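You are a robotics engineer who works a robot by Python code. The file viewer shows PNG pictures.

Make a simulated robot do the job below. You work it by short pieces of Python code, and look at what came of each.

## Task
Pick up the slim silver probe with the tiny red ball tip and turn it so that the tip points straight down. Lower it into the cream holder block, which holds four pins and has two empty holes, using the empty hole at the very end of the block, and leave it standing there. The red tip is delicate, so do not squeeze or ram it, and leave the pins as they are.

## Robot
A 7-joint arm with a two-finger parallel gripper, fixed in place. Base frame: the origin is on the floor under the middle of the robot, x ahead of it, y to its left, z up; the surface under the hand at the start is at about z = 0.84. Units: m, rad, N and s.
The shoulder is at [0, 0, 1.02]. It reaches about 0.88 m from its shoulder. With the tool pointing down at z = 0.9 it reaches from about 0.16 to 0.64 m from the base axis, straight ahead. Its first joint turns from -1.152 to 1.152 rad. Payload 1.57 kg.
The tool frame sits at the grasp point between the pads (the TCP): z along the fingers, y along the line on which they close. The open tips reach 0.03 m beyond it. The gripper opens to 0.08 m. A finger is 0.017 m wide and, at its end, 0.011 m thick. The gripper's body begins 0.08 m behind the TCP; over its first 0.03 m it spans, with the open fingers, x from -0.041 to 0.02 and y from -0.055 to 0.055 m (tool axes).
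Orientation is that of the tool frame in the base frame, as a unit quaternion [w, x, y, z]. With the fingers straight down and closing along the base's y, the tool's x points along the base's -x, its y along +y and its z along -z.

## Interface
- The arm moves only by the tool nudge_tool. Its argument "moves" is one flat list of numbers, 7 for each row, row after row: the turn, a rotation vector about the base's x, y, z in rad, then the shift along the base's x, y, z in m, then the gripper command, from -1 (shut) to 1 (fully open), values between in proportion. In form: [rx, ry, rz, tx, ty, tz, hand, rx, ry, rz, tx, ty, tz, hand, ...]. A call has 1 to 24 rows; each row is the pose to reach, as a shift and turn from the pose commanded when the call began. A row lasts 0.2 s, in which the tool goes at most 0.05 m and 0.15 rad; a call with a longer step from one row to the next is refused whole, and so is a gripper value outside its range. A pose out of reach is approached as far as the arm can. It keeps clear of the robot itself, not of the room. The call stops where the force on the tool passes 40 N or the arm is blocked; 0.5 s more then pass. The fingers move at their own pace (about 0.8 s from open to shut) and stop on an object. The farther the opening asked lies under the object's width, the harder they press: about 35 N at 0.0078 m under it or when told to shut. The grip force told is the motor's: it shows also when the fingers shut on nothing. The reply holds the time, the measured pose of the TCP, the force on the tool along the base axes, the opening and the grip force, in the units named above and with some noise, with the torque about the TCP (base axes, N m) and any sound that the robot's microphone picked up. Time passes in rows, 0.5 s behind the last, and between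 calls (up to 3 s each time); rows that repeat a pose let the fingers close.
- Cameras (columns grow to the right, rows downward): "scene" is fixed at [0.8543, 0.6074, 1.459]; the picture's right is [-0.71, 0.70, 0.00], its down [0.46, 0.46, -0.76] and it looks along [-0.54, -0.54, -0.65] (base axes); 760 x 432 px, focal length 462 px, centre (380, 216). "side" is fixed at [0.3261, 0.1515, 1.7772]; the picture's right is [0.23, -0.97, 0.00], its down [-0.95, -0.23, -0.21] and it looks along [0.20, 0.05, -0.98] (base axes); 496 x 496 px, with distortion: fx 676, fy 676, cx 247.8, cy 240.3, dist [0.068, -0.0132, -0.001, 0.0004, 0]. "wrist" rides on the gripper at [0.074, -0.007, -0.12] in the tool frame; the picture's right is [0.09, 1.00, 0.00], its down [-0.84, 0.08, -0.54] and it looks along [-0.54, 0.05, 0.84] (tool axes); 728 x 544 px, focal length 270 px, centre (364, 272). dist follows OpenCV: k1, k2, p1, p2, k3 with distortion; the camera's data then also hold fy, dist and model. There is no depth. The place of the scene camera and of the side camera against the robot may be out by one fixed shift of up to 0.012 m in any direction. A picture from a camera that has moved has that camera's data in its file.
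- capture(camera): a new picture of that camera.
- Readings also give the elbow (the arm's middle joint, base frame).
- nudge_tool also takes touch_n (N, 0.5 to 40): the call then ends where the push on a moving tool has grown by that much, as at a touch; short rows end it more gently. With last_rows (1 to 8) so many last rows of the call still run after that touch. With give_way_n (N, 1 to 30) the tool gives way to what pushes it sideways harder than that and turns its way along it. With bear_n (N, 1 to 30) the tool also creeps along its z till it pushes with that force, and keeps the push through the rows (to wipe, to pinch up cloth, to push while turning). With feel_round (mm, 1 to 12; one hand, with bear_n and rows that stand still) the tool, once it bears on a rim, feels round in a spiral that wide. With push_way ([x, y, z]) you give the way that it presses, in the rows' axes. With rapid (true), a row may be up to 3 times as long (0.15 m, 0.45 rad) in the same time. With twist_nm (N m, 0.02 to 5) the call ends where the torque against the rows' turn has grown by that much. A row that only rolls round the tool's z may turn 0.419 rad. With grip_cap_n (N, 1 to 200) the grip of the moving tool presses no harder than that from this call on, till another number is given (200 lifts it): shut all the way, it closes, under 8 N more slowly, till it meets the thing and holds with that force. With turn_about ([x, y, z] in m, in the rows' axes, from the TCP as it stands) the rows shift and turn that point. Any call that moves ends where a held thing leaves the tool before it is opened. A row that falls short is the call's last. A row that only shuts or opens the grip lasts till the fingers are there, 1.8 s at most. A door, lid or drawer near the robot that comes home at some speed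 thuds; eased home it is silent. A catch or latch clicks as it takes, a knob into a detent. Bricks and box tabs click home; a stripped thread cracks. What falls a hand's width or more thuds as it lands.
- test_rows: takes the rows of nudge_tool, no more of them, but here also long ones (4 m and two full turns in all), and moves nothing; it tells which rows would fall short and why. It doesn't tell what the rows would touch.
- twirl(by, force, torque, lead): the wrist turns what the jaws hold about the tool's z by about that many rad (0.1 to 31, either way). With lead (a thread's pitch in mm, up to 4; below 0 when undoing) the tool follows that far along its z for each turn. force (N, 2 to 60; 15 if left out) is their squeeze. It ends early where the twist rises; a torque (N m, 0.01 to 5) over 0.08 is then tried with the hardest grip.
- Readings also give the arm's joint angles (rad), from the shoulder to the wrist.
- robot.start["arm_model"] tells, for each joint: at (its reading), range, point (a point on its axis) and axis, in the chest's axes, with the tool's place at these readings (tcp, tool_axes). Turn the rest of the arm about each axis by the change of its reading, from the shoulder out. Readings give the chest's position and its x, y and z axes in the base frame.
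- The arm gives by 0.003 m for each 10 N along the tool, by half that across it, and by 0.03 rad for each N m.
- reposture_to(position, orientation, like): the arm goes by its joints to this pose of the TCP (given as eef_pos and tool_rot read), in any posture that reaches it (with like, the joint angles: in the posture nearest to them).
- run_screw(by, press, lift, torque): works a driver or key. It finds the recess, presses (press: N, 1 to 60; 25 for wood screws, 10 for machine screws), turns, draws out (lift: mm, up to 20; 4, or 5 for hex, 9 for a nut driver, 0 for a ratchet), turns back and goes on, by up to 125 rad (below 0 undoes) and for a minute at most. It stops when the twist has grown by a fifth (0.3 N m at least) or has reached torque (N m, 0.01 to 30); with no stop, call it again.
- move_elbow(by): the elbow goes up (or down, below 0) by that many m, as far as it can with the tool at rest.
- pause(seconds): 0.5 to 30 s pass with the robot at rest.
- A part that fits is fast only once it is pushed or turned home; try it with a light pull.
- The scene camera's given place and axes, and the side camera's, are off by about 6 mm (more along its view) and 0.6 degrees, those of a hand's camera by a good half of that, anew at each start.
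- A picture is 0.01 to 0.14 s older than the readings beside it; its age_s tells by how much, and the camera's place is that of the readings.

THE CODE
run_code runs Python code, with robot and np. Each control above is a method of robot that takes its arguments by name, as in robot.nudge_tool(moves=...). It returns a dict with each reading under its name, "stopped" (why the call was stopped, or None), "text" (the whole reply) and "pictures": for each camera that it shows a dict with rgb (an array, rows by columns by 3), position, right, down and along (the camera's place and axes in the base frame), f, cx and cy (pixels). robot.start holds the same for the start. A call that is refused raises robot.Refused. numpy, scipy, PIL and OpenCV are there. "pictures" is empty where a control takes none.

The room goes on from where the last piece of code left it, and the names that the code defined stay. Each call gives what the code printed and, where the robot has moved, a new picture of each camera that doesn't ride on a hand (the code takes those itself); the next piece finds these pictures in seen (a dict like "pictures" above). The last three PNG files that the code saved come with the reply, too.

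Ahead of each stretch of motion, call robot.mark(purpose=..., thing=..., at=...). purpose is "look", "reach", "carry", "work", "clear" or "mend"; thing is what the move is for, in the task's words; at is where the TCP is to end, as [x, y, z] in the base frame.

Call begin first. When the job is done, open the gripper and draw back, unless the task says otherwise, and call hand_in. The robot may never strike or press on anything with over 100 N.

Request:
begin()

```text
The code runs in /workdir/runs/start0.
time_s: 0.0
eef_pos: [0.5055, -0.0097, 1.1148]
tool_rot: [0.001, 0.0, 1.0, 0.0]
ft_force: [0.0, -0.6, 0.6]
wrist_torque: [-0.03, -0.03, 0.04]
gripper_width: 0.0801
grasp_force: 0.0
joint angles: [0.019, 0.637, -0.206, 1.201, 0.0, 1.51, -0.019]
elbow: [0.2158, -0.0024, 1.3231]
chest position: [0.0005, 0.0001, 1.0209]
chest axes: [[1.0, 0.0004, 0.0], [-0.0004, 1.0, 0.0], [0.0, 0.0, 1.0]]
at 0 s; pictures: scene, side
```

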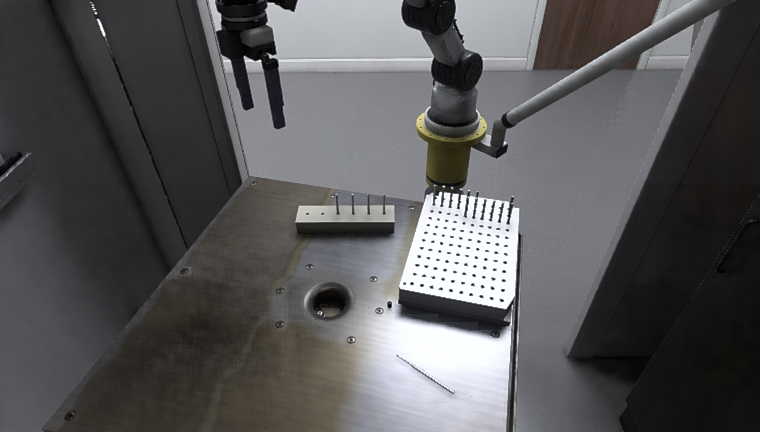

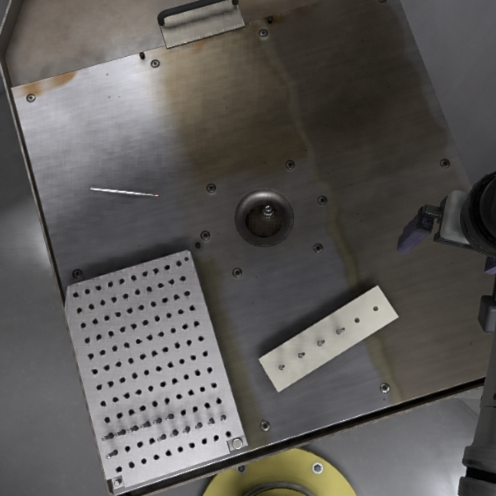

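```python
from PIL import Image
import cv2, json
print(robot.start.keys())
print(robot.start['arm_model'])
print(robot.start['text'])
P=robot.start['pictures']
for k,v in P.items():
    print(k,{a:(b if a!='rgb' else b.shape) for a,b in v.items()})
w=robot.capture(camera='wrist')
print(w.keys())
W=w['pictures']['wrist']
print({a:(b if a!='rgb' else b.shape) for a,b in W.items()})
Image.fromarray(W['rgb']).save('w0.png')
def crop(img,box,s,name):
    im=Image.fromarray(img).crop(box); im=im.resize((im.width*s,im.height*s),Image.BICUBIC); im.save(name)
crop(P['side']['rgb'],(70,160,190,220),8,'a.png')
crop(P['scene']['rgb'],(380,335,480,410),8,'b.png')
```

```text
dict_keys(['stopped', 'text', 'time_s', 'eef_pos', 'tool_rot', 'ft_force', 'wrist_torque', 'gripper_width', 'grasp_force', 'joint angles', 'elbow', 'chest position', 'chest axes', 'pictures', 'arm_model'])
{'at': [0.01937, 0.63687, -0.20577, 1.20096, 0.0, 1.50936, -0.01972], 'range': [[-1.11701, 1.11701], [-1.46608, 2.05949], [-0.45379, 1.65806], [0.03491, 2.56563], [-2.86234, 2.86234], [-2.00713, 2.00713], [-3.00197, 3.00197]], 'point': [[0.0, 0.0, -0.118], [0.0, 0.0, 0.0], [0.1099, -0.0021, 0.1486], [0.2131, -0.0041, 0.3045], [0.3076, -0.0059, 0.3274], [0.5047, -0.0098, 0.3153], [0.5047, -0.0098, 0.2493]], 'axis': [[0.0, 0.0, -1.0], [0.0193, 0.9998, 0.0], [0.0193, 0.9998, 0.0], [0.0193, 0.9998, 0.0], [0.9979, -0.0193, -0.0614], [0.0193, 0.9998, -0.0001], [0.0001, -0.0001, -1.0]], 'slides': [False, False, False, False, False, False, False], 'tcp': [0.5047, -0.0098, 0.0943], 'tool_axes': [[-1.0, -0.0004, -0.0001], [-0.0004, 1.0, -0.0001], [0.0001, -0.0001, -1.0]]}
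time_s: 0.0
eef_pos: [0.5055, -0.0097, 1.1148]
tool_rot: [0.001, 0.0, 1.0, 0.0]
ft_force: [0.0, -0.6, 0.6]
wrist_torque: [-0.03, -0.03, 0.04]
gripper_width: 0.0801
grasp_force: 0.0
joint angles: [0.019, 0.637, -0.206, 1.201, 0.0, 1.51, -0.019]
elbow: [0.2158, -0.0024, 1.3231]
chest position: [0.0005, 0.0001, 1.0209]
chest axes: [[1.0, 0.0004, 0.0], [-0.0004, 1.0, 0.0], [0.0, 0.0, 1.0]]
scene {'position': array([0.8543, 0.6074, 1.459 ]), 'right': array([-0.71  ,  0.7042,  0.    ]), 'down': array([ 0.4577,  0.4615, -0.7599]), 'along': array([-0.5351, -0.5395, -0.65  ]), 'f': 462.5, 'cx': 380.0, 'cy': 216.0, 'age_s': 0.078, 'rgb': (432, 760, 3)}
wrist {'position': array([ 0.4298, -0.0154,  1.2356]), 'right': array([-9.330e-02,  9.957e-01, -1.000e-04]), 'down': array([0.8372, 0.0785, 0.5413]), 'along': array([ 0.5388,  0.0505, -0.8408]), 'f': 269.5, 'cx': 364.0, 'cy': 272.0, 'age_s': 0.018, 'rgb': (544, 728, 3)}
side {'position': array([0.3261, 0.1515, 1.7772]), 'right': array([ 0.232 , -0.9727,  0.    ]), 'down': array([-0.9509, -0.2268, -0.2105]), 'along': array([ 0.2047,  0.0488, -0.9776]), 'f': 676.0, 'cx': 247.8, 'cy': 240.3, 'fy': 676.0, 'dist': array([ 0.068 , -0.0132, -0.001 ,  0.0004,  0.    ]), 'model': 'radial', 'age_s': 0.075, 'rgb': (496, 496, 3)}
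dict_keys(['stopped', 'text', 'taken', 'pictures'])
{'position': array([ 0.4298, -0.0154,  1.2356]), 'right': array([-9.330e-02,  9.957e-01, -1.000e-04]), 'down': array([0.8372, 0.0785, 0.5413]), 'along': array([ 0.5388,  0.0505, -0.8408]), 'f': 269.5, 'cx': 364.0, 'cy': 272.0, 'age_s': 0.018, 'rgb': (544, 728, 3)}
at 0 s; pictures: w0.png, a.png, b.png
```

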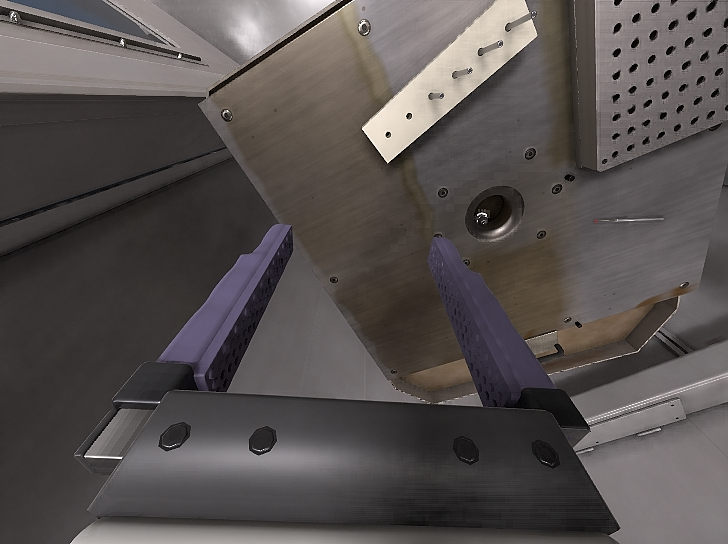

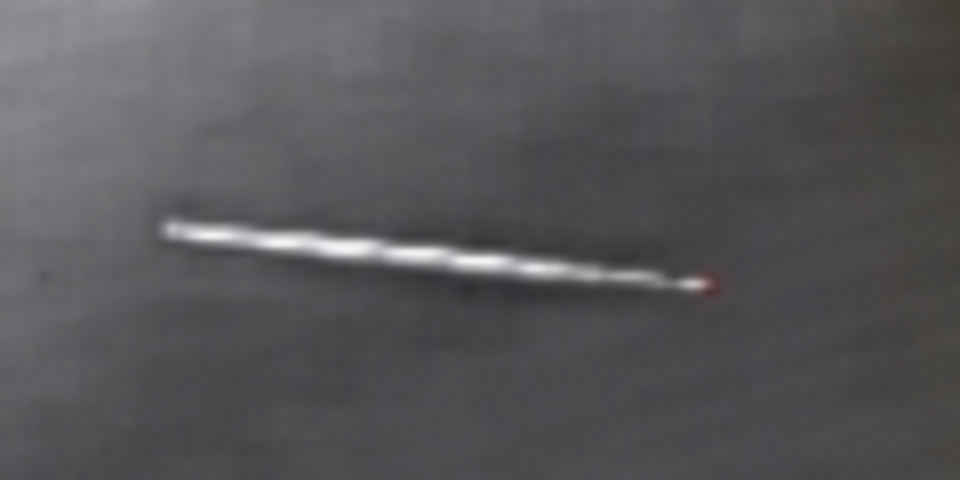

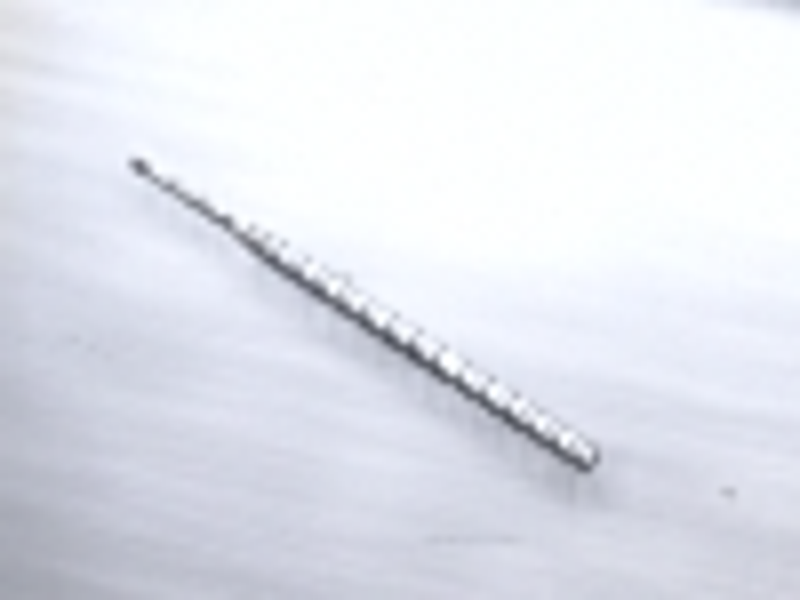

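```python
crop(P['side']['rgb'],(250,275,410,400),6,'a.png')
crop(P['scene']['rgb'],(285,180,405,245),8,'b.png')
crop(W['rgb'],(350,0,550,175),5,'c.png')
```

```text
at 0 s; pictures: a.png, b.png, c.png
```

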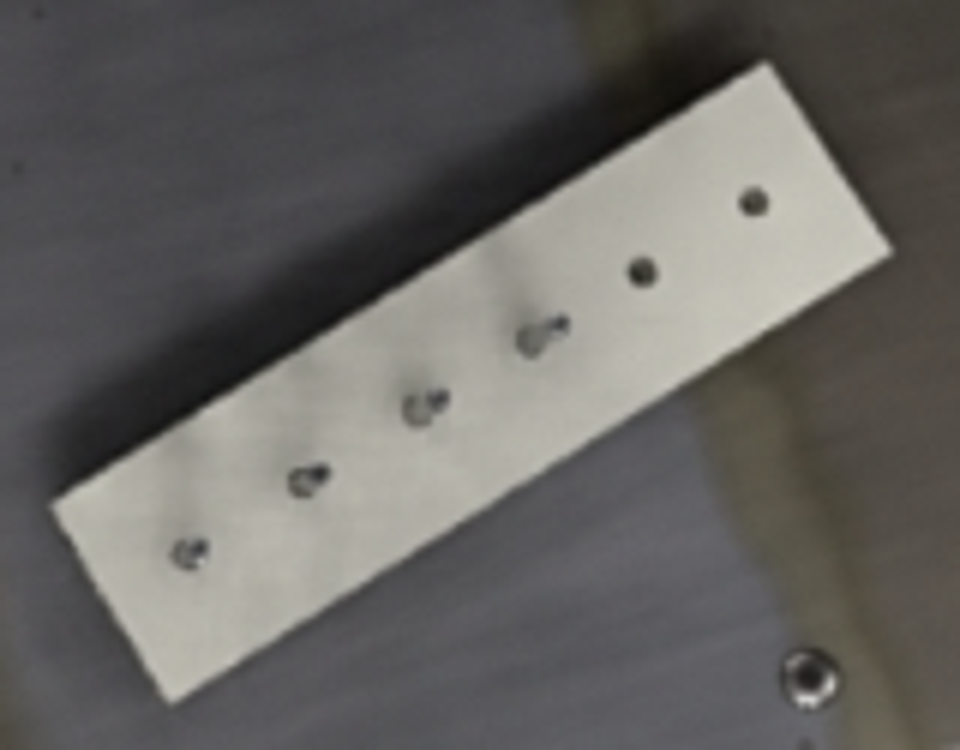

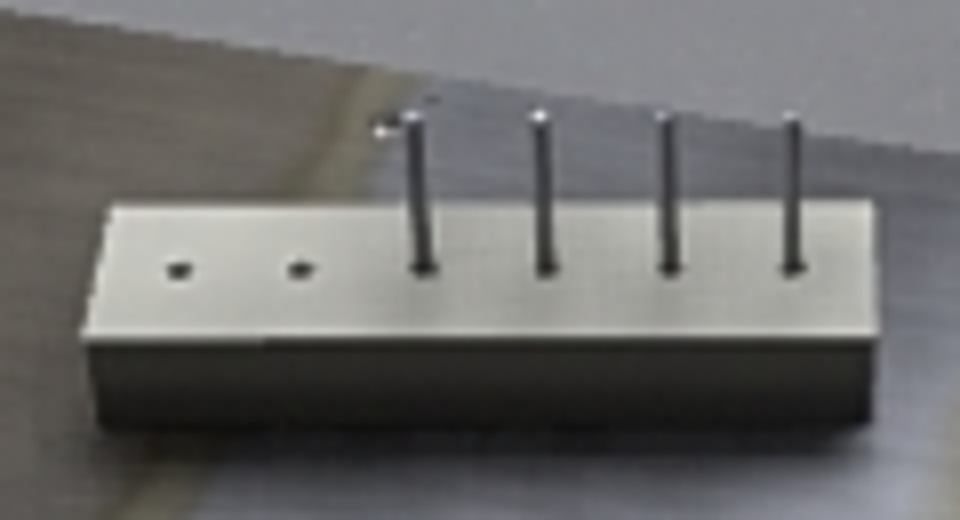

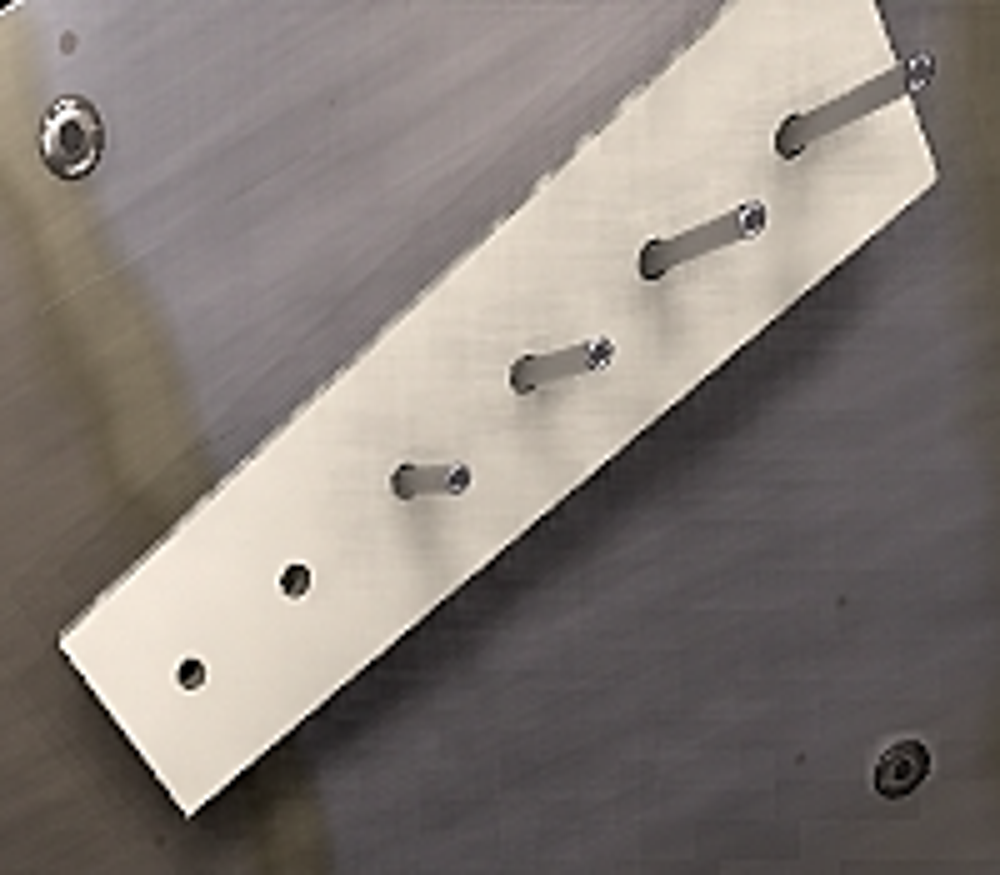

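```python
from scipy.spatial.transform import Rotation as Rot
from scipy.optimize import least_squares
np.set_printoptions(precision=4,suppress=True,linewidth=160)
def ray(c,uv):
    x=(uv[0]-c['cx'])/c['f']; y=(uv[1]-c['cy'])/c.get('fy',c['f'])
    if 'dist' in c:
        p=cv2.undistortPoints(np.array([[[x,y]]],float),np.eye(3),np.array(c['dist'],float))[0,0]; x,y=p
    d=x*c['right']+y*c['down']+c['along']
    return np.array(c['position']),d/np.linalg.norm(d)
def proj(c,X):
    d=np.asarray(X,float)-c['position']
    x=d@c['right']/(d@c['along']); y=d@c['down']/(d@c['along'])
    if 'dist' in c:
        k1,k2,p1,p2,k3=c['dist']; r2=x*x+y*y; k=1+k1*r2+k2*r2*r2+k3*r2**3
        x,y=x*k+2*p1*x*y+p2*(r2+2*x*x), y*k+p1*(r2+2*y*y)+2*p2*x*y
    return np.array([c['cx']+c['f']*x,c['cy']+c.get('fy',c['f'])*y]).T
def tri(obs):
    A=np.zeros((3,3));b=np.zeros(3)
    rs=[ray(c,uv) for c,uv in obs]
    for o,d in rs:
        M=np.eye(3)-np.outer(d,d);A+=M;b+=M@o
    X=np.linalg.solve(A,b)
    return X,np.array([np.linalg.norm(np.cross(X-o,d)) for o,d in rs])
def onz(c,uv,z):
    o,d=ray(c,uv); return o+d*(z-o[2])/d[2]
S0=P['side'];C0=P['scene'];W0=W
sd=lambda u,v:(250+u/6,275+v/6)
sc=lambda u,v:(285+u/8,180+v/8)
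wr=lambda u,v:(350+u/5,v/5)
F={'h1':(sd(753,202),sc(179,270),wr(191,673)),
'h2':(sd(642,272),sc(301,269),wr(295,580)),
'p1b':(sd(531,341),sc(424,268),wr(406,481)),
'p4b':(sd(187,553),sc(793,267),wr(791,136)),
'p1t':(sd(559,325),sc(414,118),wr(457,478)),
'p4t':(sd(198,549),sc(792,118),wr(918,71)),
'cA':(sd(767,59),sc(82,338),wr(189,817)),
'cB':(sd(894,251),sc(111,206),wr(60,642)),
'cC':(sd(50,506),sc(879,335),wr(939,178)),
'tip':((70+711/8,160+285/8),(380+138/8,335+165/8),(595.5,221)),
'butt':((70+164/8,160+228/8),(380+594/8,335+463/8),(664,218.5)),
}
for k,(a,b,c) in F.items():
    print(k,*tri([(S0,a),(C0,b),(W0,c)]),'| sw',tri([(S0,a),(W0,c)])[0],'| cw',tri([(C0,b),(W0,c)])[0],'| sc',tri([(S0,a),(C0,b)])[0])
crop(W['rgb'],(580,195,680,245),9,'c.png')
```

```text
h1 [0.4647 0.013  0.8708] [0.0042 0.0017 0.0044] | sw [0.46   0.0141 0.9038] | cw [0.4654 0.0159 0.8716] | sc [0.4645 0.0087 0.8666]
h2 [0.4434 0.0342 0.8717] [0.0044 0.002  0.0046] | sw [0.4403 0.034  0.901 ] | cw [0.444  0.0372 0.8722] | sc [0.4432 0.0299 0.867 ]
p1b [0.4222 0.0555 0.8726] [0.0047 0.0021 0.0047] | sw [0.4204 0.054  0.8993] | cw [0.4226 0.0585 0.8728] | sc [0.422  0.0513 0.8676]
p4b [0.3588 0.1193 0.8743] [0.0048 0.0026 0.0045] | sw [0.3596 0.1157 0.8937] | cw [0.3584 0.1222 0.8738] | sc [0.3586 0.116  0.869 ]
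p1t [0.4219 0.0556 0.9194] [0.0047 0.0022 0.0046] | sw [0.4203 0.054  0.9433] | cw [0.4224 0.0587 0.9194] | sc [0.4217 0.0515 0.9145]
p4t [0.3586 0.1192 0.9212] [0.0048 0.0032 0.005 ] | sw [0.3593 0.1156 0.9393] | cw [0.3584 0.1222 0.9207] | sc [0.3584 0.1156 0.9152]
cA [0.4972 0.0167 0.8711] [0.0047 0.0017 0.0047] | sw [0.4897 0.0176 0.908 ] | cw [0.498  0.02   0.8719] | sc [0.4969 0.0119 0.8663]
cB [ 0.4612 -0.0194  0.8701] [0.0043 0.0015 0.0045] | sw [ 0.4557 -0.0153  0.9123] | cw [ 0.4618 -0.0163  0.871 ] | sc [ 0.461  -0.0238  0.8663]
cC [0.3619 0.1512 0.8743] [0.0053 0.0029 0.0047] | sw [0.3626 0.1464 0.8935] | cw [0.3618 0.1546 0.8739] | sc [0.3613 0.1478 0.8682]
tip [0.5553 0.3438 0.8464] [0.0072 0.0043 0.0068] | sw [0.5484 0.3324 0.8676] | cw [0.5563 0.3488 0.8473] | sc [0.5559 0.3405 0.8358]
butt [0.542  0.4415 0.8481] [0.0079 0.005  0.0075] | sw [0.5354 0.4269 0.869 ] | cw [0.5426 0.4469 0.8491] | sc [0.5428 0.4395 0.8365]
at 0 s; pictures: c.png
```

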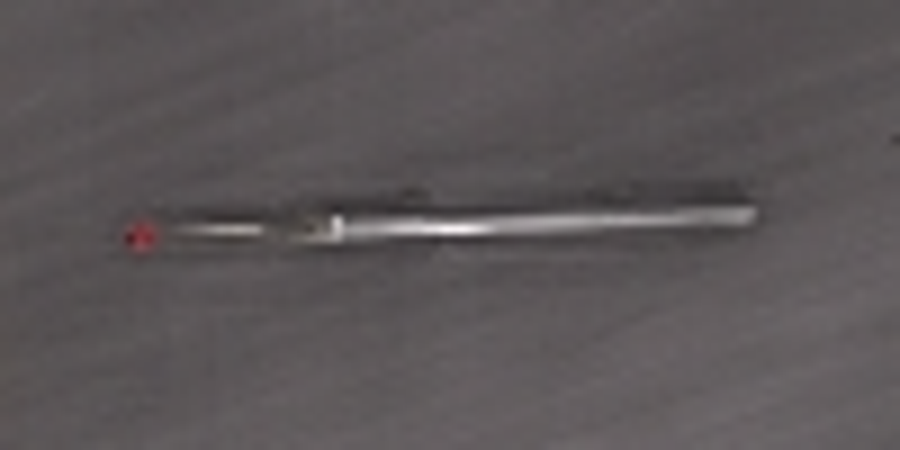

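```python
crop(W['rgb'],(150,210,330,400),5,'a.png')
crop(W['rgb'],(410,220,590,410),5,'b.png')
im=Image.fromarray(C0['rgb']).crop((195,0,325,140)).resize((910,980),Image.BICUBIC)
a=(np.asarray(im)/255.)**0.6*255
Image.fromarray(a.astype(np.uint8)).save('c.png')
def Rq(q): return Rot.from_quat([q[1],q[2],q[3],q[0]])
p0=np.array(robot.start['eef_pos']);R0=Rq(robot.start['tool_rot'])
tip=np.array([0.5555,0.344,0.843]);butt=np.array([0.5423,0.442,0.843])
d=(tip-butt)/np.linalg.norm(tip-butt)
def graspR(theta,phi,sgn):
    # theta>0: fingers point toward the tip; phi>0: fingers point outward; sgn=+1 camera on tip side
    n=np.cross([0,0,1.],d)  # outward
    dn=np.array([0,0,-1.])*np.cos(phi)+n*np.sin(phi)
    z=dn*np.cos(theta)+d*np.sin(theta)
    x=sgn*(d*np.cos(theta)-dn*np.sin(theta))
    return Rot.from_matrix(np.c_[x,np.cross(z,x),z])
def test(p,R):
    r=robot.test_rows(moves=list((R*R0.inv()).as_rotvec())+list(p-p0)+[0])
    return r
R=graspR(0,0,1); c=tip-d*0.06
print(test(c-R.apply([0,0,0.028]),R))
R=graspR(np.radians(-20),0,1)
print(test(c-R.apply([0,0,0.028]),R))
```

```text
{'stopped': None, 'text': 'would fall short: row 1 (row 1: the arm is stretched; short by 0.037 m and 0.122 rad; no clear posture reaches the last pose from here; it does with the tool turned by [0.07, -0.524, 0.0] rad about the base axes)', 'would fall short': 'row 1 (row 1: the arm is stretched; short by 0.037 m and 0.122 rad; no clear posture reaches the last pose from here; it does with the tool turned by [0.07, -0.524, 0.0] rad about the base axes)', 'pictures': {}}
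{'stopped': None, 'text': 'every row is in reach', 'every row is in reach': '', 'pictures': {}}
at 0 s; pictures: scene, side, a.png, b.png, c.png
```

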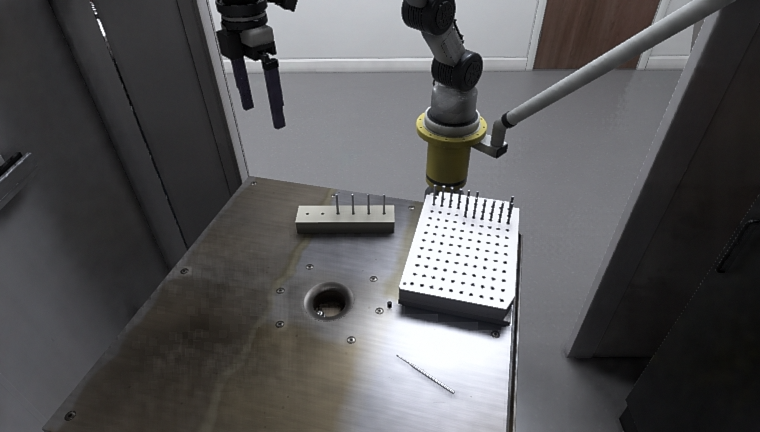

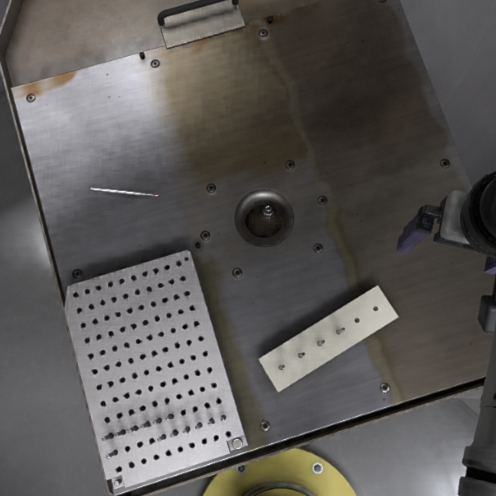

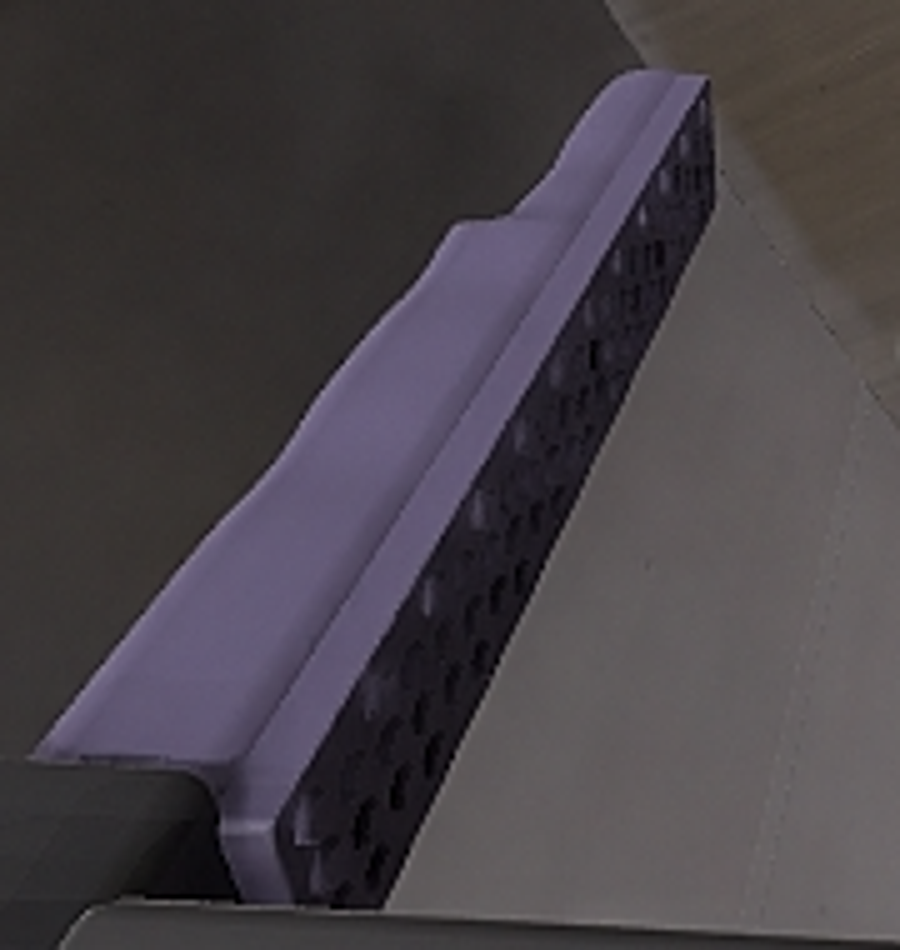

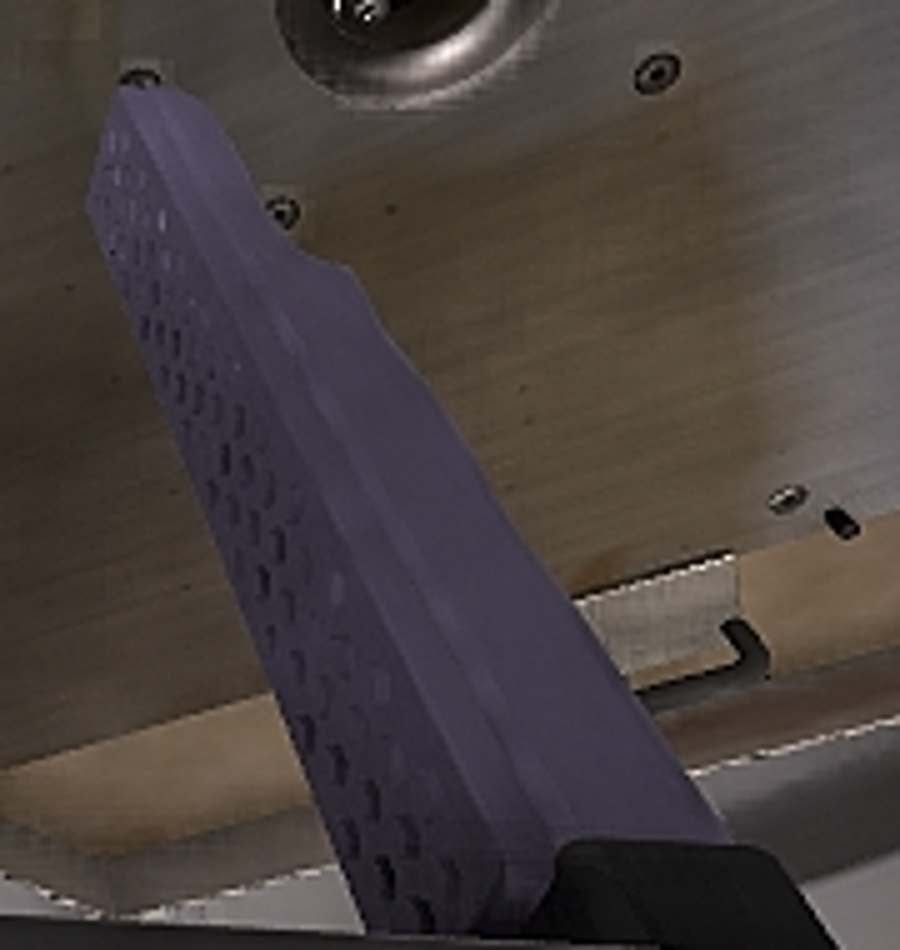

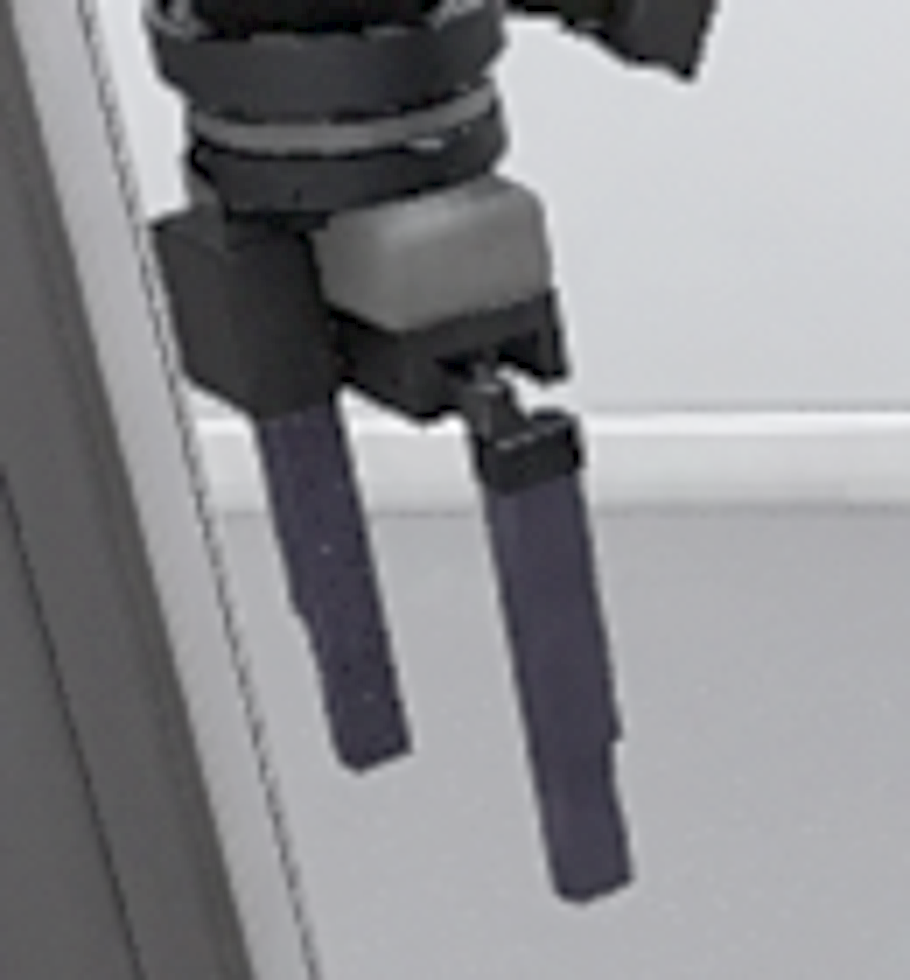

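```python
AM=robot.start['arm_model']; CH=np.array(robot.start['chest position']); CA=np.array(robot.start['chest axes']).T
def fk(q,allpts=False):
    R=np.eye(3);t=np.zeros(3);pts=[]
    for i in range(7):
        p=np.array(AM['point'][i]);a=np.array(AM['axis'][i]);a=a/np.linalg.norm(a)
        pts.append(CH+CA@(R@p+t))
        Ri=Rot.from_rotvec(a*(q[i]-AM['at'][i])).as_matrix()
        t=R@(p-Ri@p)+t;R=R@Ri
    P_=CH+CA@(R@np.array(AM['tcp'])+t);RR=CA@R@np.array(AM['tool_axes']).T
    return (P_,Rot.from_matrix(RR),np.array(pts)) if allpts else (P_,Rot.from_matrix(RR))
for s in (0.06,0.085):
  for ph in (0,4):
    out=[]
    for th in (-5,-10,-13,-16,-20,-25):
        R=graspR(np.radians(th),np.radians(ph),-1); c=tip-d*s
        p=c-R.apply([0,0,0.028]); wc=p-R.apply([0,0,0.221])
        t=test(p,R)['text']
        out.append((th,round(np.linalg.norm(wc-CH),4),'ok' if 'every' in t else t[24:85]))
    print(s,ph);[print('   ',o) for o in out]
```

```text
0.06 0
    (-5, np.float64(0.6731), '(row 1: the arm is stretched; short by 0.017 m and 0.052 rad;')
    (-10, np.float64(0.6634), 'ok')
    (-13, np.float64(0.6577), 'ok')
    (-16, np.float64(0.6523), 'ok')
    (-20, np.float64(0.6455), 'ok')
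    (-25, np.float64(0.6376), 'ok')
0.06 4
    (-5, np.float64(0.6578), 'ok')
    (-10, np.float64(0.648), 'ok')
    (-13, np.float64(0.6424), 'ok')
    (-16, np.float64(0.6371), 'ok')
    (-20, np.float64(0.6304), 'ok')
    (-25, np.float64(0.6228), 'ok')
0.085 0
    (-5, np.float64(0.6848), '(row 1: the arm is stretched; short by 0.042 m and 0.122 rad;')
    (-10, np.float64(0.6744), '(row 1: the arm is stretched; short by 0.024 m and 0.07 rad; ')
    (-13, np.float64(0.6684), '(row 1: the arm is stretched; short by 0.01 m and 0.035 rad; ')
    (-16, np.float64(0.6626), 'ok')
    (-20, np.float64(0.6552), 'ok')
    (-25, np.float64(0.6467), 'ok')
0.085 4
    (-5, np.float64(0.6698), '(row 1: the arm is stretched; short by 0.009 m and 0.017 rad;')
    (-10, np.float64(0.6593), 'ok')
    (-13, np.float64(0.6533), 'ok')
    (-16, np.float64(0.6476), 'ok')
    (-20, np.float64(0.6404), 'ok')
    (-25, np.float64(0.6322), 'ok')
at 0 s; pictures: scene, side
```

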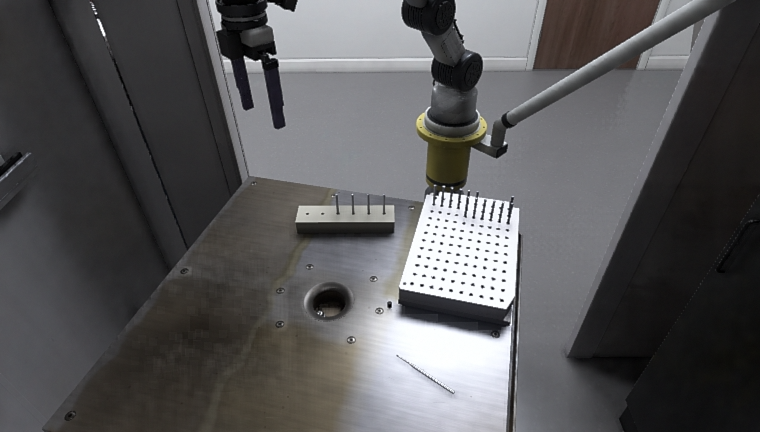

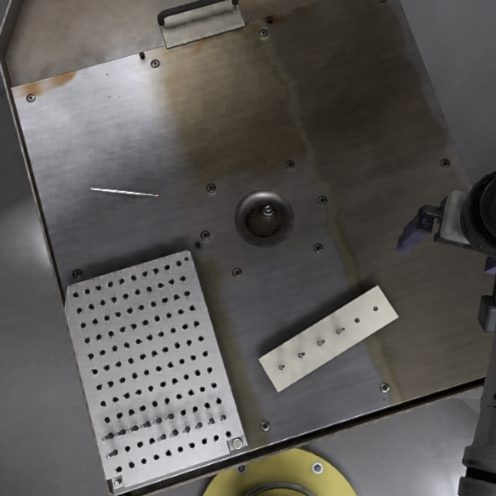

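```python
scr={'s1':((318.5,247.5),(309.5,267),(443.5,192.5)),'s2':((322.5,200),(280,291),(438,236)),'s3':((290,164.5),(279.5,324),(466,262.5)),
's4':((211.5,188.5),(351,340),(541.5,234.5)),'s5':((205.5,236),(379,311),(557,189.5)),'s6':((237.5,272.5),(373.5,279),(530.5,153.5)),
's7':((385,388),(333,196.5),(364,27.5)),'s8':((445,162.5),(185,272),(334,280)),'s9':((31,98),None,(684,285))}
for k,(a,b,c) in scr.items():
    print(k,tri([(cc,u) for cc,u in ((S0,a),(C0,b),(W0,c)) if u is not None]))
print('corner',tri([(C0,(248,177)),(W0,(200,101))]), onz(S0,(264,218),0.84))
# vertical edge of frame
def azim(c,uv):
    o,dd=ray(c,uv);return o[:2],dd[:2]/np.linalg.norm(dd[:2])
for uv in [(200,0),(225,90),(246,172),(185,0),(225,160)]: print('scene',uv,azim(C0,uv))
for uv in [(150,0),(200,40),(233,73),(0,92),(100,95),(0,60),(200,62),(0,230),(0,255),(220,150)]: print('wrist',uv,azim(W0,uv),onz(W0,uv,0))
a=(C0['rgb'][:,:330]/255.)**0.5*255
Image.fromarray(a.astype(np.uint8)).resize((825,1080),Image.BICUBIC).save('a.png')
a=(W0['rgb'][:400,:400]/255.)**0.6*255
Image.fromarray(a.astype(np.uint8)).resize((1000,1000),Image.BICUBIC).save('b.png')
```

```text
s1 (array([0.5351, 0.1049, 0.8425]), array([0.0061, 0.0027, 0.0059]))
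s2 (array([0.6051, 0.1137, 0.841 ]), array([0.0059, 0.0033, 0.0065]))
s3 (array([0.6466, 0.1712, 0.8435]), array([0.0066, 0.0037, 0.0066]))
s4 (array([0.5849, 0.2735, 0.844 ]), array([0.0072, 0.0043, 0.007 ]))
s5 (array([0.5148, 0.2644, 0.8444]), array([0.0068, 0.0041, 0.0065]))
s6 (array([0.4731, 0.2075, 0.844 ]), array([0.0061, 0.0034, 0.0059]))
s7 (array([ 0.3669, -0.0257,  0.8387]), array([0.0033, 0.0029, 0.005 ]))
s8 (array([ 0.7029, -0.0471,  0.8391]), array([0.0056, 0.0017, 0.0046]))
s9 (array([0.6453, 0.5474, 0.865 ]), array([0.0022, 0.0022]))
corner (array([ 0.4544, -0.2253,  0.8302]), array([0.0035, 0.0035])) [0.5594 0.1833 0.84  ]
scene (200, 0) (array([0.8543, 0.6074]), array([-0.4173, -0.9088]))
scene (225, 90) (array([0.8543, 0.6074]), array([-0.4239, -0.9057]))
scene (246, 172) (array([0.8543, 0.6074]), array([-0.428 , -0.9038]))
scene (185, 0) (array([0.8543, 0.6074]), array([-0.3929, -0.9196]))
scene (225, 160) (array([0.8543, 0.6074]), array([-0.3904, -0.9206]))
wrist (150, 0) (array([ 0.4298, -0.0154]), array([-0.2725, -0.9622])) [ 0.2231 -0.7453  0.    ]
wrist (200, 40) (array([ 0.4298, -0.0154]), array([-0.1969, -0.9804])) [ 0.3115 -0.6045  0.    ]
wrist (233, 73) (array([ 0.4298, -0.0154]), array([-0.0691, -0.9976])) [ 0.3959 -0.5049  0.    ]
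wrist (0, 92) (array([ 0.4298, -0.0154]), array([ 0.0782, -0.9969])) [ 0.5384 -1.3996  0.    ]
wrist (100, 95) (array([ 0.4298, -0.0154]), array([ 0.082 , -0.9966])) [ 0.5128 -1.024   0.    ]
wrist (0, 60) (array([ 0.4298, -0.0154]), array([ 0.0046, -1.    ])) [ 0.4359 -1.3384  0.    ]
wrist (200, 62) (array([ 0.4298, -0.0154]), array([-0.0917, -0.9958])) [ 0.3742 -0.6188  0.    ]
wrist (0, 230) (array([ 0.4298, -0.0154]), array([ 0.3785, -0.9256])) [ 1.1435 -1.7607  0.    ]
wrist (0, 255) (array([ 0.4298, -0.0154]), array([ 0.4261, -0.9047])) [ 1.2942 -1.8505  0.    ]
wrist (220, 150) (array([ 0.4298, -0.0154]), array([ 0.3758, -0.9267])) [ 0.6684 -0.6038  0.    ]
at 0 s; pictures: a.png, b.png
```

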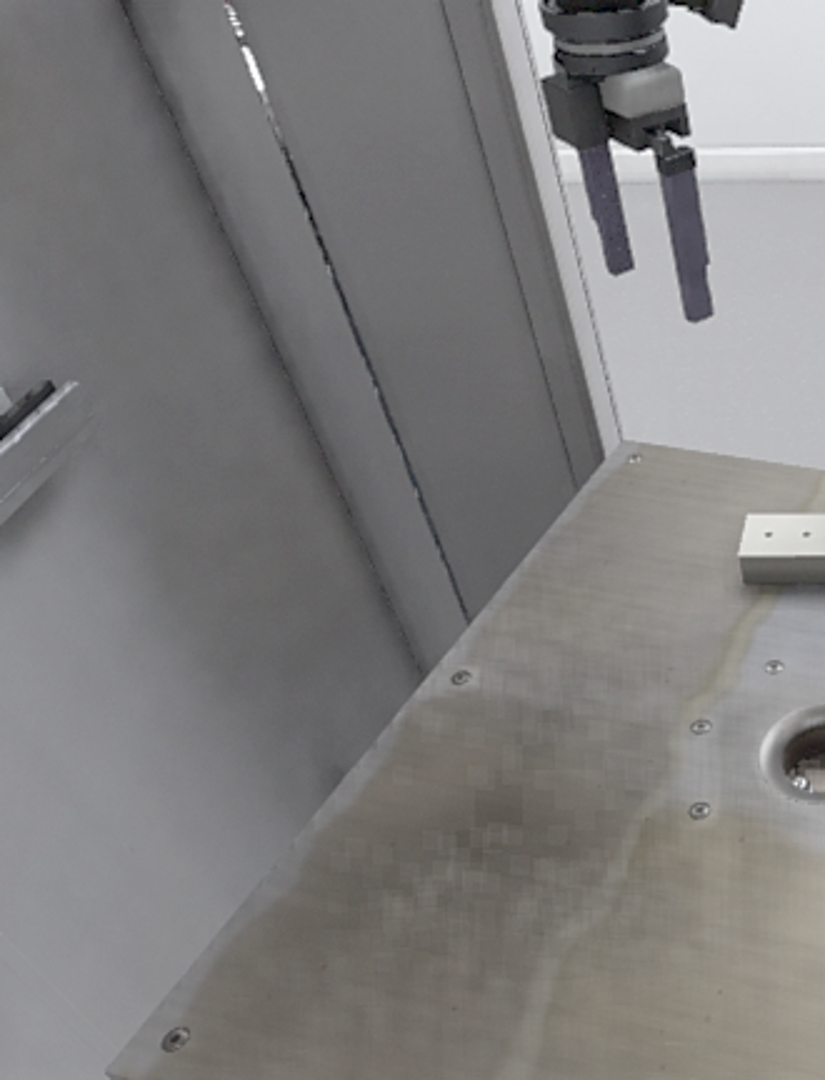

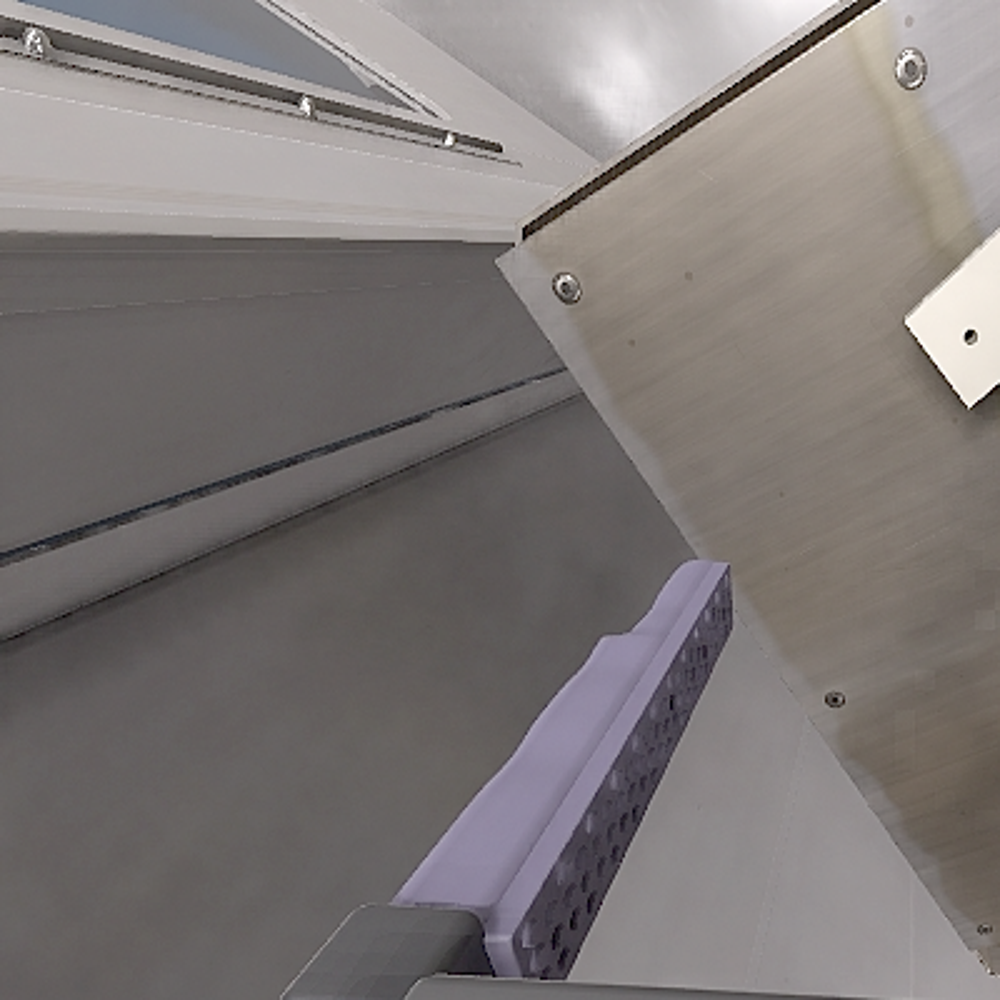

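```python
from scipy.spatial.transform import Slerp
from scipy.interpolate import CubicSpline
cmd={'p':p0.copy(),'R':Rot.from_matrix(np.diag([-1.,1,-1])),'g':1.0}
LOG=[dict(name='start',r=robot.start,cam=W0,p=p0,R=R0)]
def gcmd(w): return -1+2*w/0.08
def plan(wps,vmax=0.04,wmax=0.13,n=None):
    """smooth path from the commanded pose through waypoints [(p,R,g)] -> list of absolute poses"""
    ps=[cmd['p']]+[np.array(w[0],float) for w in wps]; Rs=[cmd['R']]+[w[1] for w in wps]; gs=[cmd['g']]+[w[2] for w in wps]
    L=[0]
    for i in range(1,len(ps)):
        L.append(L[-1]+max(np.linalg.norm(ps[i]-ps[i-1])/vmax,(Rs[i]*Rs[i-1].inv()).magnitude()/wmax,1e-3))
    L=np.array(L)
    rv=np.array([(R*Rs[0].inv()).as_rotvec() for R in Rs])
    from scipy.interpolate import PchipInterpolator as PI
    fp=PI(L,np.array(ps));fr=PI(L,rv)
    N=n or int(np.ceil(L[-1]))+2
    # trapezoid speed profile
    v=np.ones(N); 
    if N>=4: v[0]=v[-1]=0.35; v[1]=v[-2]=0.75
    u=np.cumsum(v)/v.sum()*L[-1]
    return [(fp(x),Rot.from_rotvec(fr(x))*Rs[0],float(np.interp(x,L,gs))) for x in u]
def rows(poses):
    out=[]
    for p,R,g in poses: out+=list((R*cmd['R'].inv()).as_rotvec())+list(p-cmd['p'])+[g]
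    return [float(x) for x in out]
def steps(poses):
    pp=[(cmd['p'],cmd['R'])]+[(a,b) for a,b,_ in poses]
    return max(np.linalg.norm(pp[i+1][0]-pp[i][0]) for i in range(len(poses))),max((pp[i+1][1]*pp[i][1].inv()).magnitude() for i in range(len(poses)))
def go(poses,name,**kw):
    r=robot.nudge_tool(moves=rows(poses),**kw)
    print(r['text'])
    if r['stopped'] is None:
        cmd['p'],cmd['R'],cmd['g']=poses[-1][0].copy(),poses[-1][1],poses[-1][2]
    else:
        cmd['p'],cmd['R'],cmd['g']=np.array(r['eef_pos']),Rq(r['tool_rot']),poses[-1][2]
    snap(name,r); return r
def snap(name,r):
    c=robot.capture(camera='wrist')['pictures']['wrist']
    LOG.append(dict(name=name,r=r,cam=c,p=np.array(r['eef_pos']),R=Rq(r['tool_rot'])))
    Image.fromarray(c['rgb']).save('w.png'); return c
R1=graspR(np.radians(-16),0,1)
corner=tip-d*0.058; corner[2]=0.841
g1=corner-R1.apply([0.0085,0,0.03])
pre1=g1-R1.apply([0,0,0.04])
mid=np.array([0.535,0.25,1.02])
Rm=Slerp([0,1],Rot.concatenate([cmd['R'],R1]))(0.75)
poses=plan([(mid,Rm,gcmd(0.04)),(pre1,R1,gcmd(0.026))])
print(len(poses),steps(poses),g1,pre1)
print([round(np.linalg.norm(p-R.apply([0,0,0.221])-CH),3) for p,R,_ in poses])
t=robot.test_rows(moves=rows(poses));print(t['text'])
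if 'every row' in t['text']:
    robot.mark(purpose='reach',thing='silver probe',at=[float(x) for x in g1])
    r=go(poses,'pre1')
```

```text
17 (np.float64(0.04040554064630843), 0.13798002296223136) [0.5478 0.4014 0.8722] [0.5492 0.3905 0.9106]
[np.float64(0.595), np.float64(0.594), np.float64(0.592), np.float64(0.591), np.float64(0.59), np.float64(0.589), np.float64(0.59), np.float64(0.591), np.float64(0.594), np.float64(0.598), np.float64(0.604), np.float64(0.611), np.float64(0.619), np.float64(0.628), np.float64(0.64), np.float64(0.65), np.float64(0.655)]
every row is in reach
time_s: 3.9
eef_pos: [0.5474, 0.3908, 0.9098]
tool_rot: [-0.093, 0.747, -0.65, -0.107]
ft_force: [-0.9, 0.0, -0.9]
wrist_torque: [0.0, 0.04, 0.01]
gripper_width: 0.026
grasp_force: 0.1
joint angles: [-0.534, 1.262, -0.14, 0.578, 0.269, 1.34, -1.22]
elbow: [0.3032, 0.1807, 1.1323]
joints allow a turn about the tool's z of: [4.189, -1.745]
chest position: [0.0005, 0.0001, 1.0209]
chest axes: [[1.0, 0.0, 0.0], [0.0, 1.0, 0.0], [0.0, 0.0, 1.0]]
at 4 s; pictures: scene, side, w.png
```

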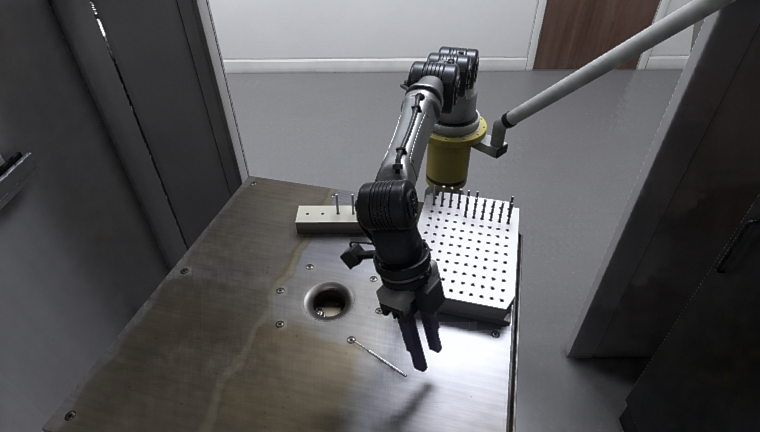

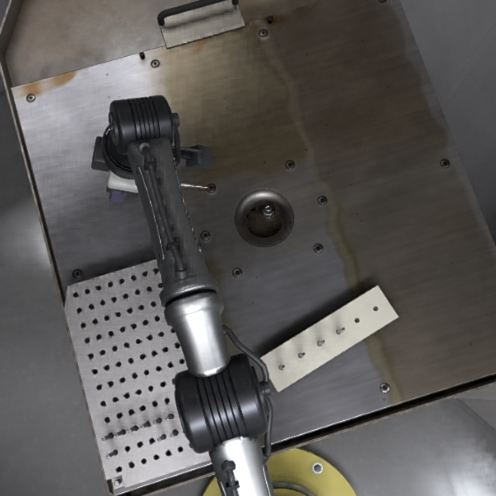

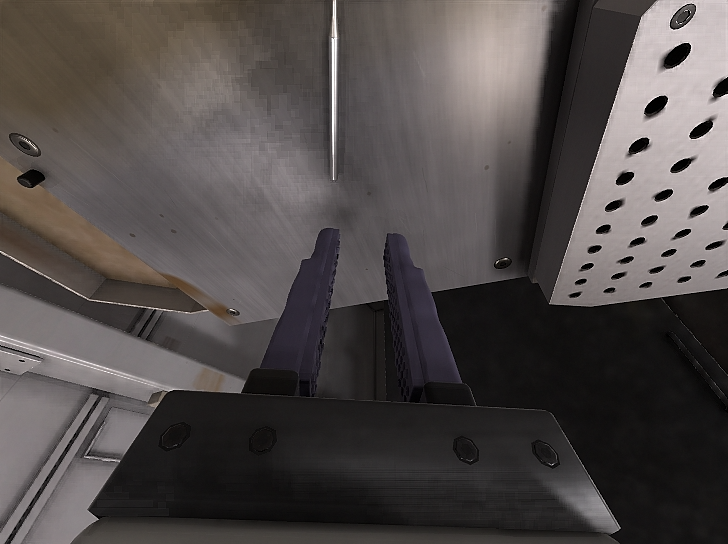

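```python
S1=robot.capture(camera='side')['pictures']['side'];C1=robot.capture(camera='scene')['pictures']['scene'];W1=robot.capture(camera='wrist')['pictures']['wrist']
print(np.abs(W1['rgb'].astype(int)-LOG[-1]['cam']['rgb'])[0:200,310:360].mean(), np.abs(W1['rgb'].astype(int)-LOG[-1]['cam']['rgb'])[0:200,410:460].mean())
print({a:b for a,b in W1.items() if a!='rgb'})
crop(S1['rgb'],(160,160,240,210),12,'a.png')
crop(C1['rgb'],(335,325,435,400),9,'b.png')
crop(W1['rgb'],(290,0,420,250),4,'c.png')
```

```text
20.0943 6.449633333333334
{'position': array([0.5685, 0.2885, 1.0057]), 'right': array([-0.9746, -0.2226, -0.025 ]), 'down': array([-0.1645,  0.6357,  0.7542]), 'along': array([-0.152 ,  0.7392, -0.6562]), 'f': 269.5, 'cx': 364.0, 'cy': 272.0, 'age_s': 0.022}
at 4 s; pictures: a.png, b.png, c.png
```

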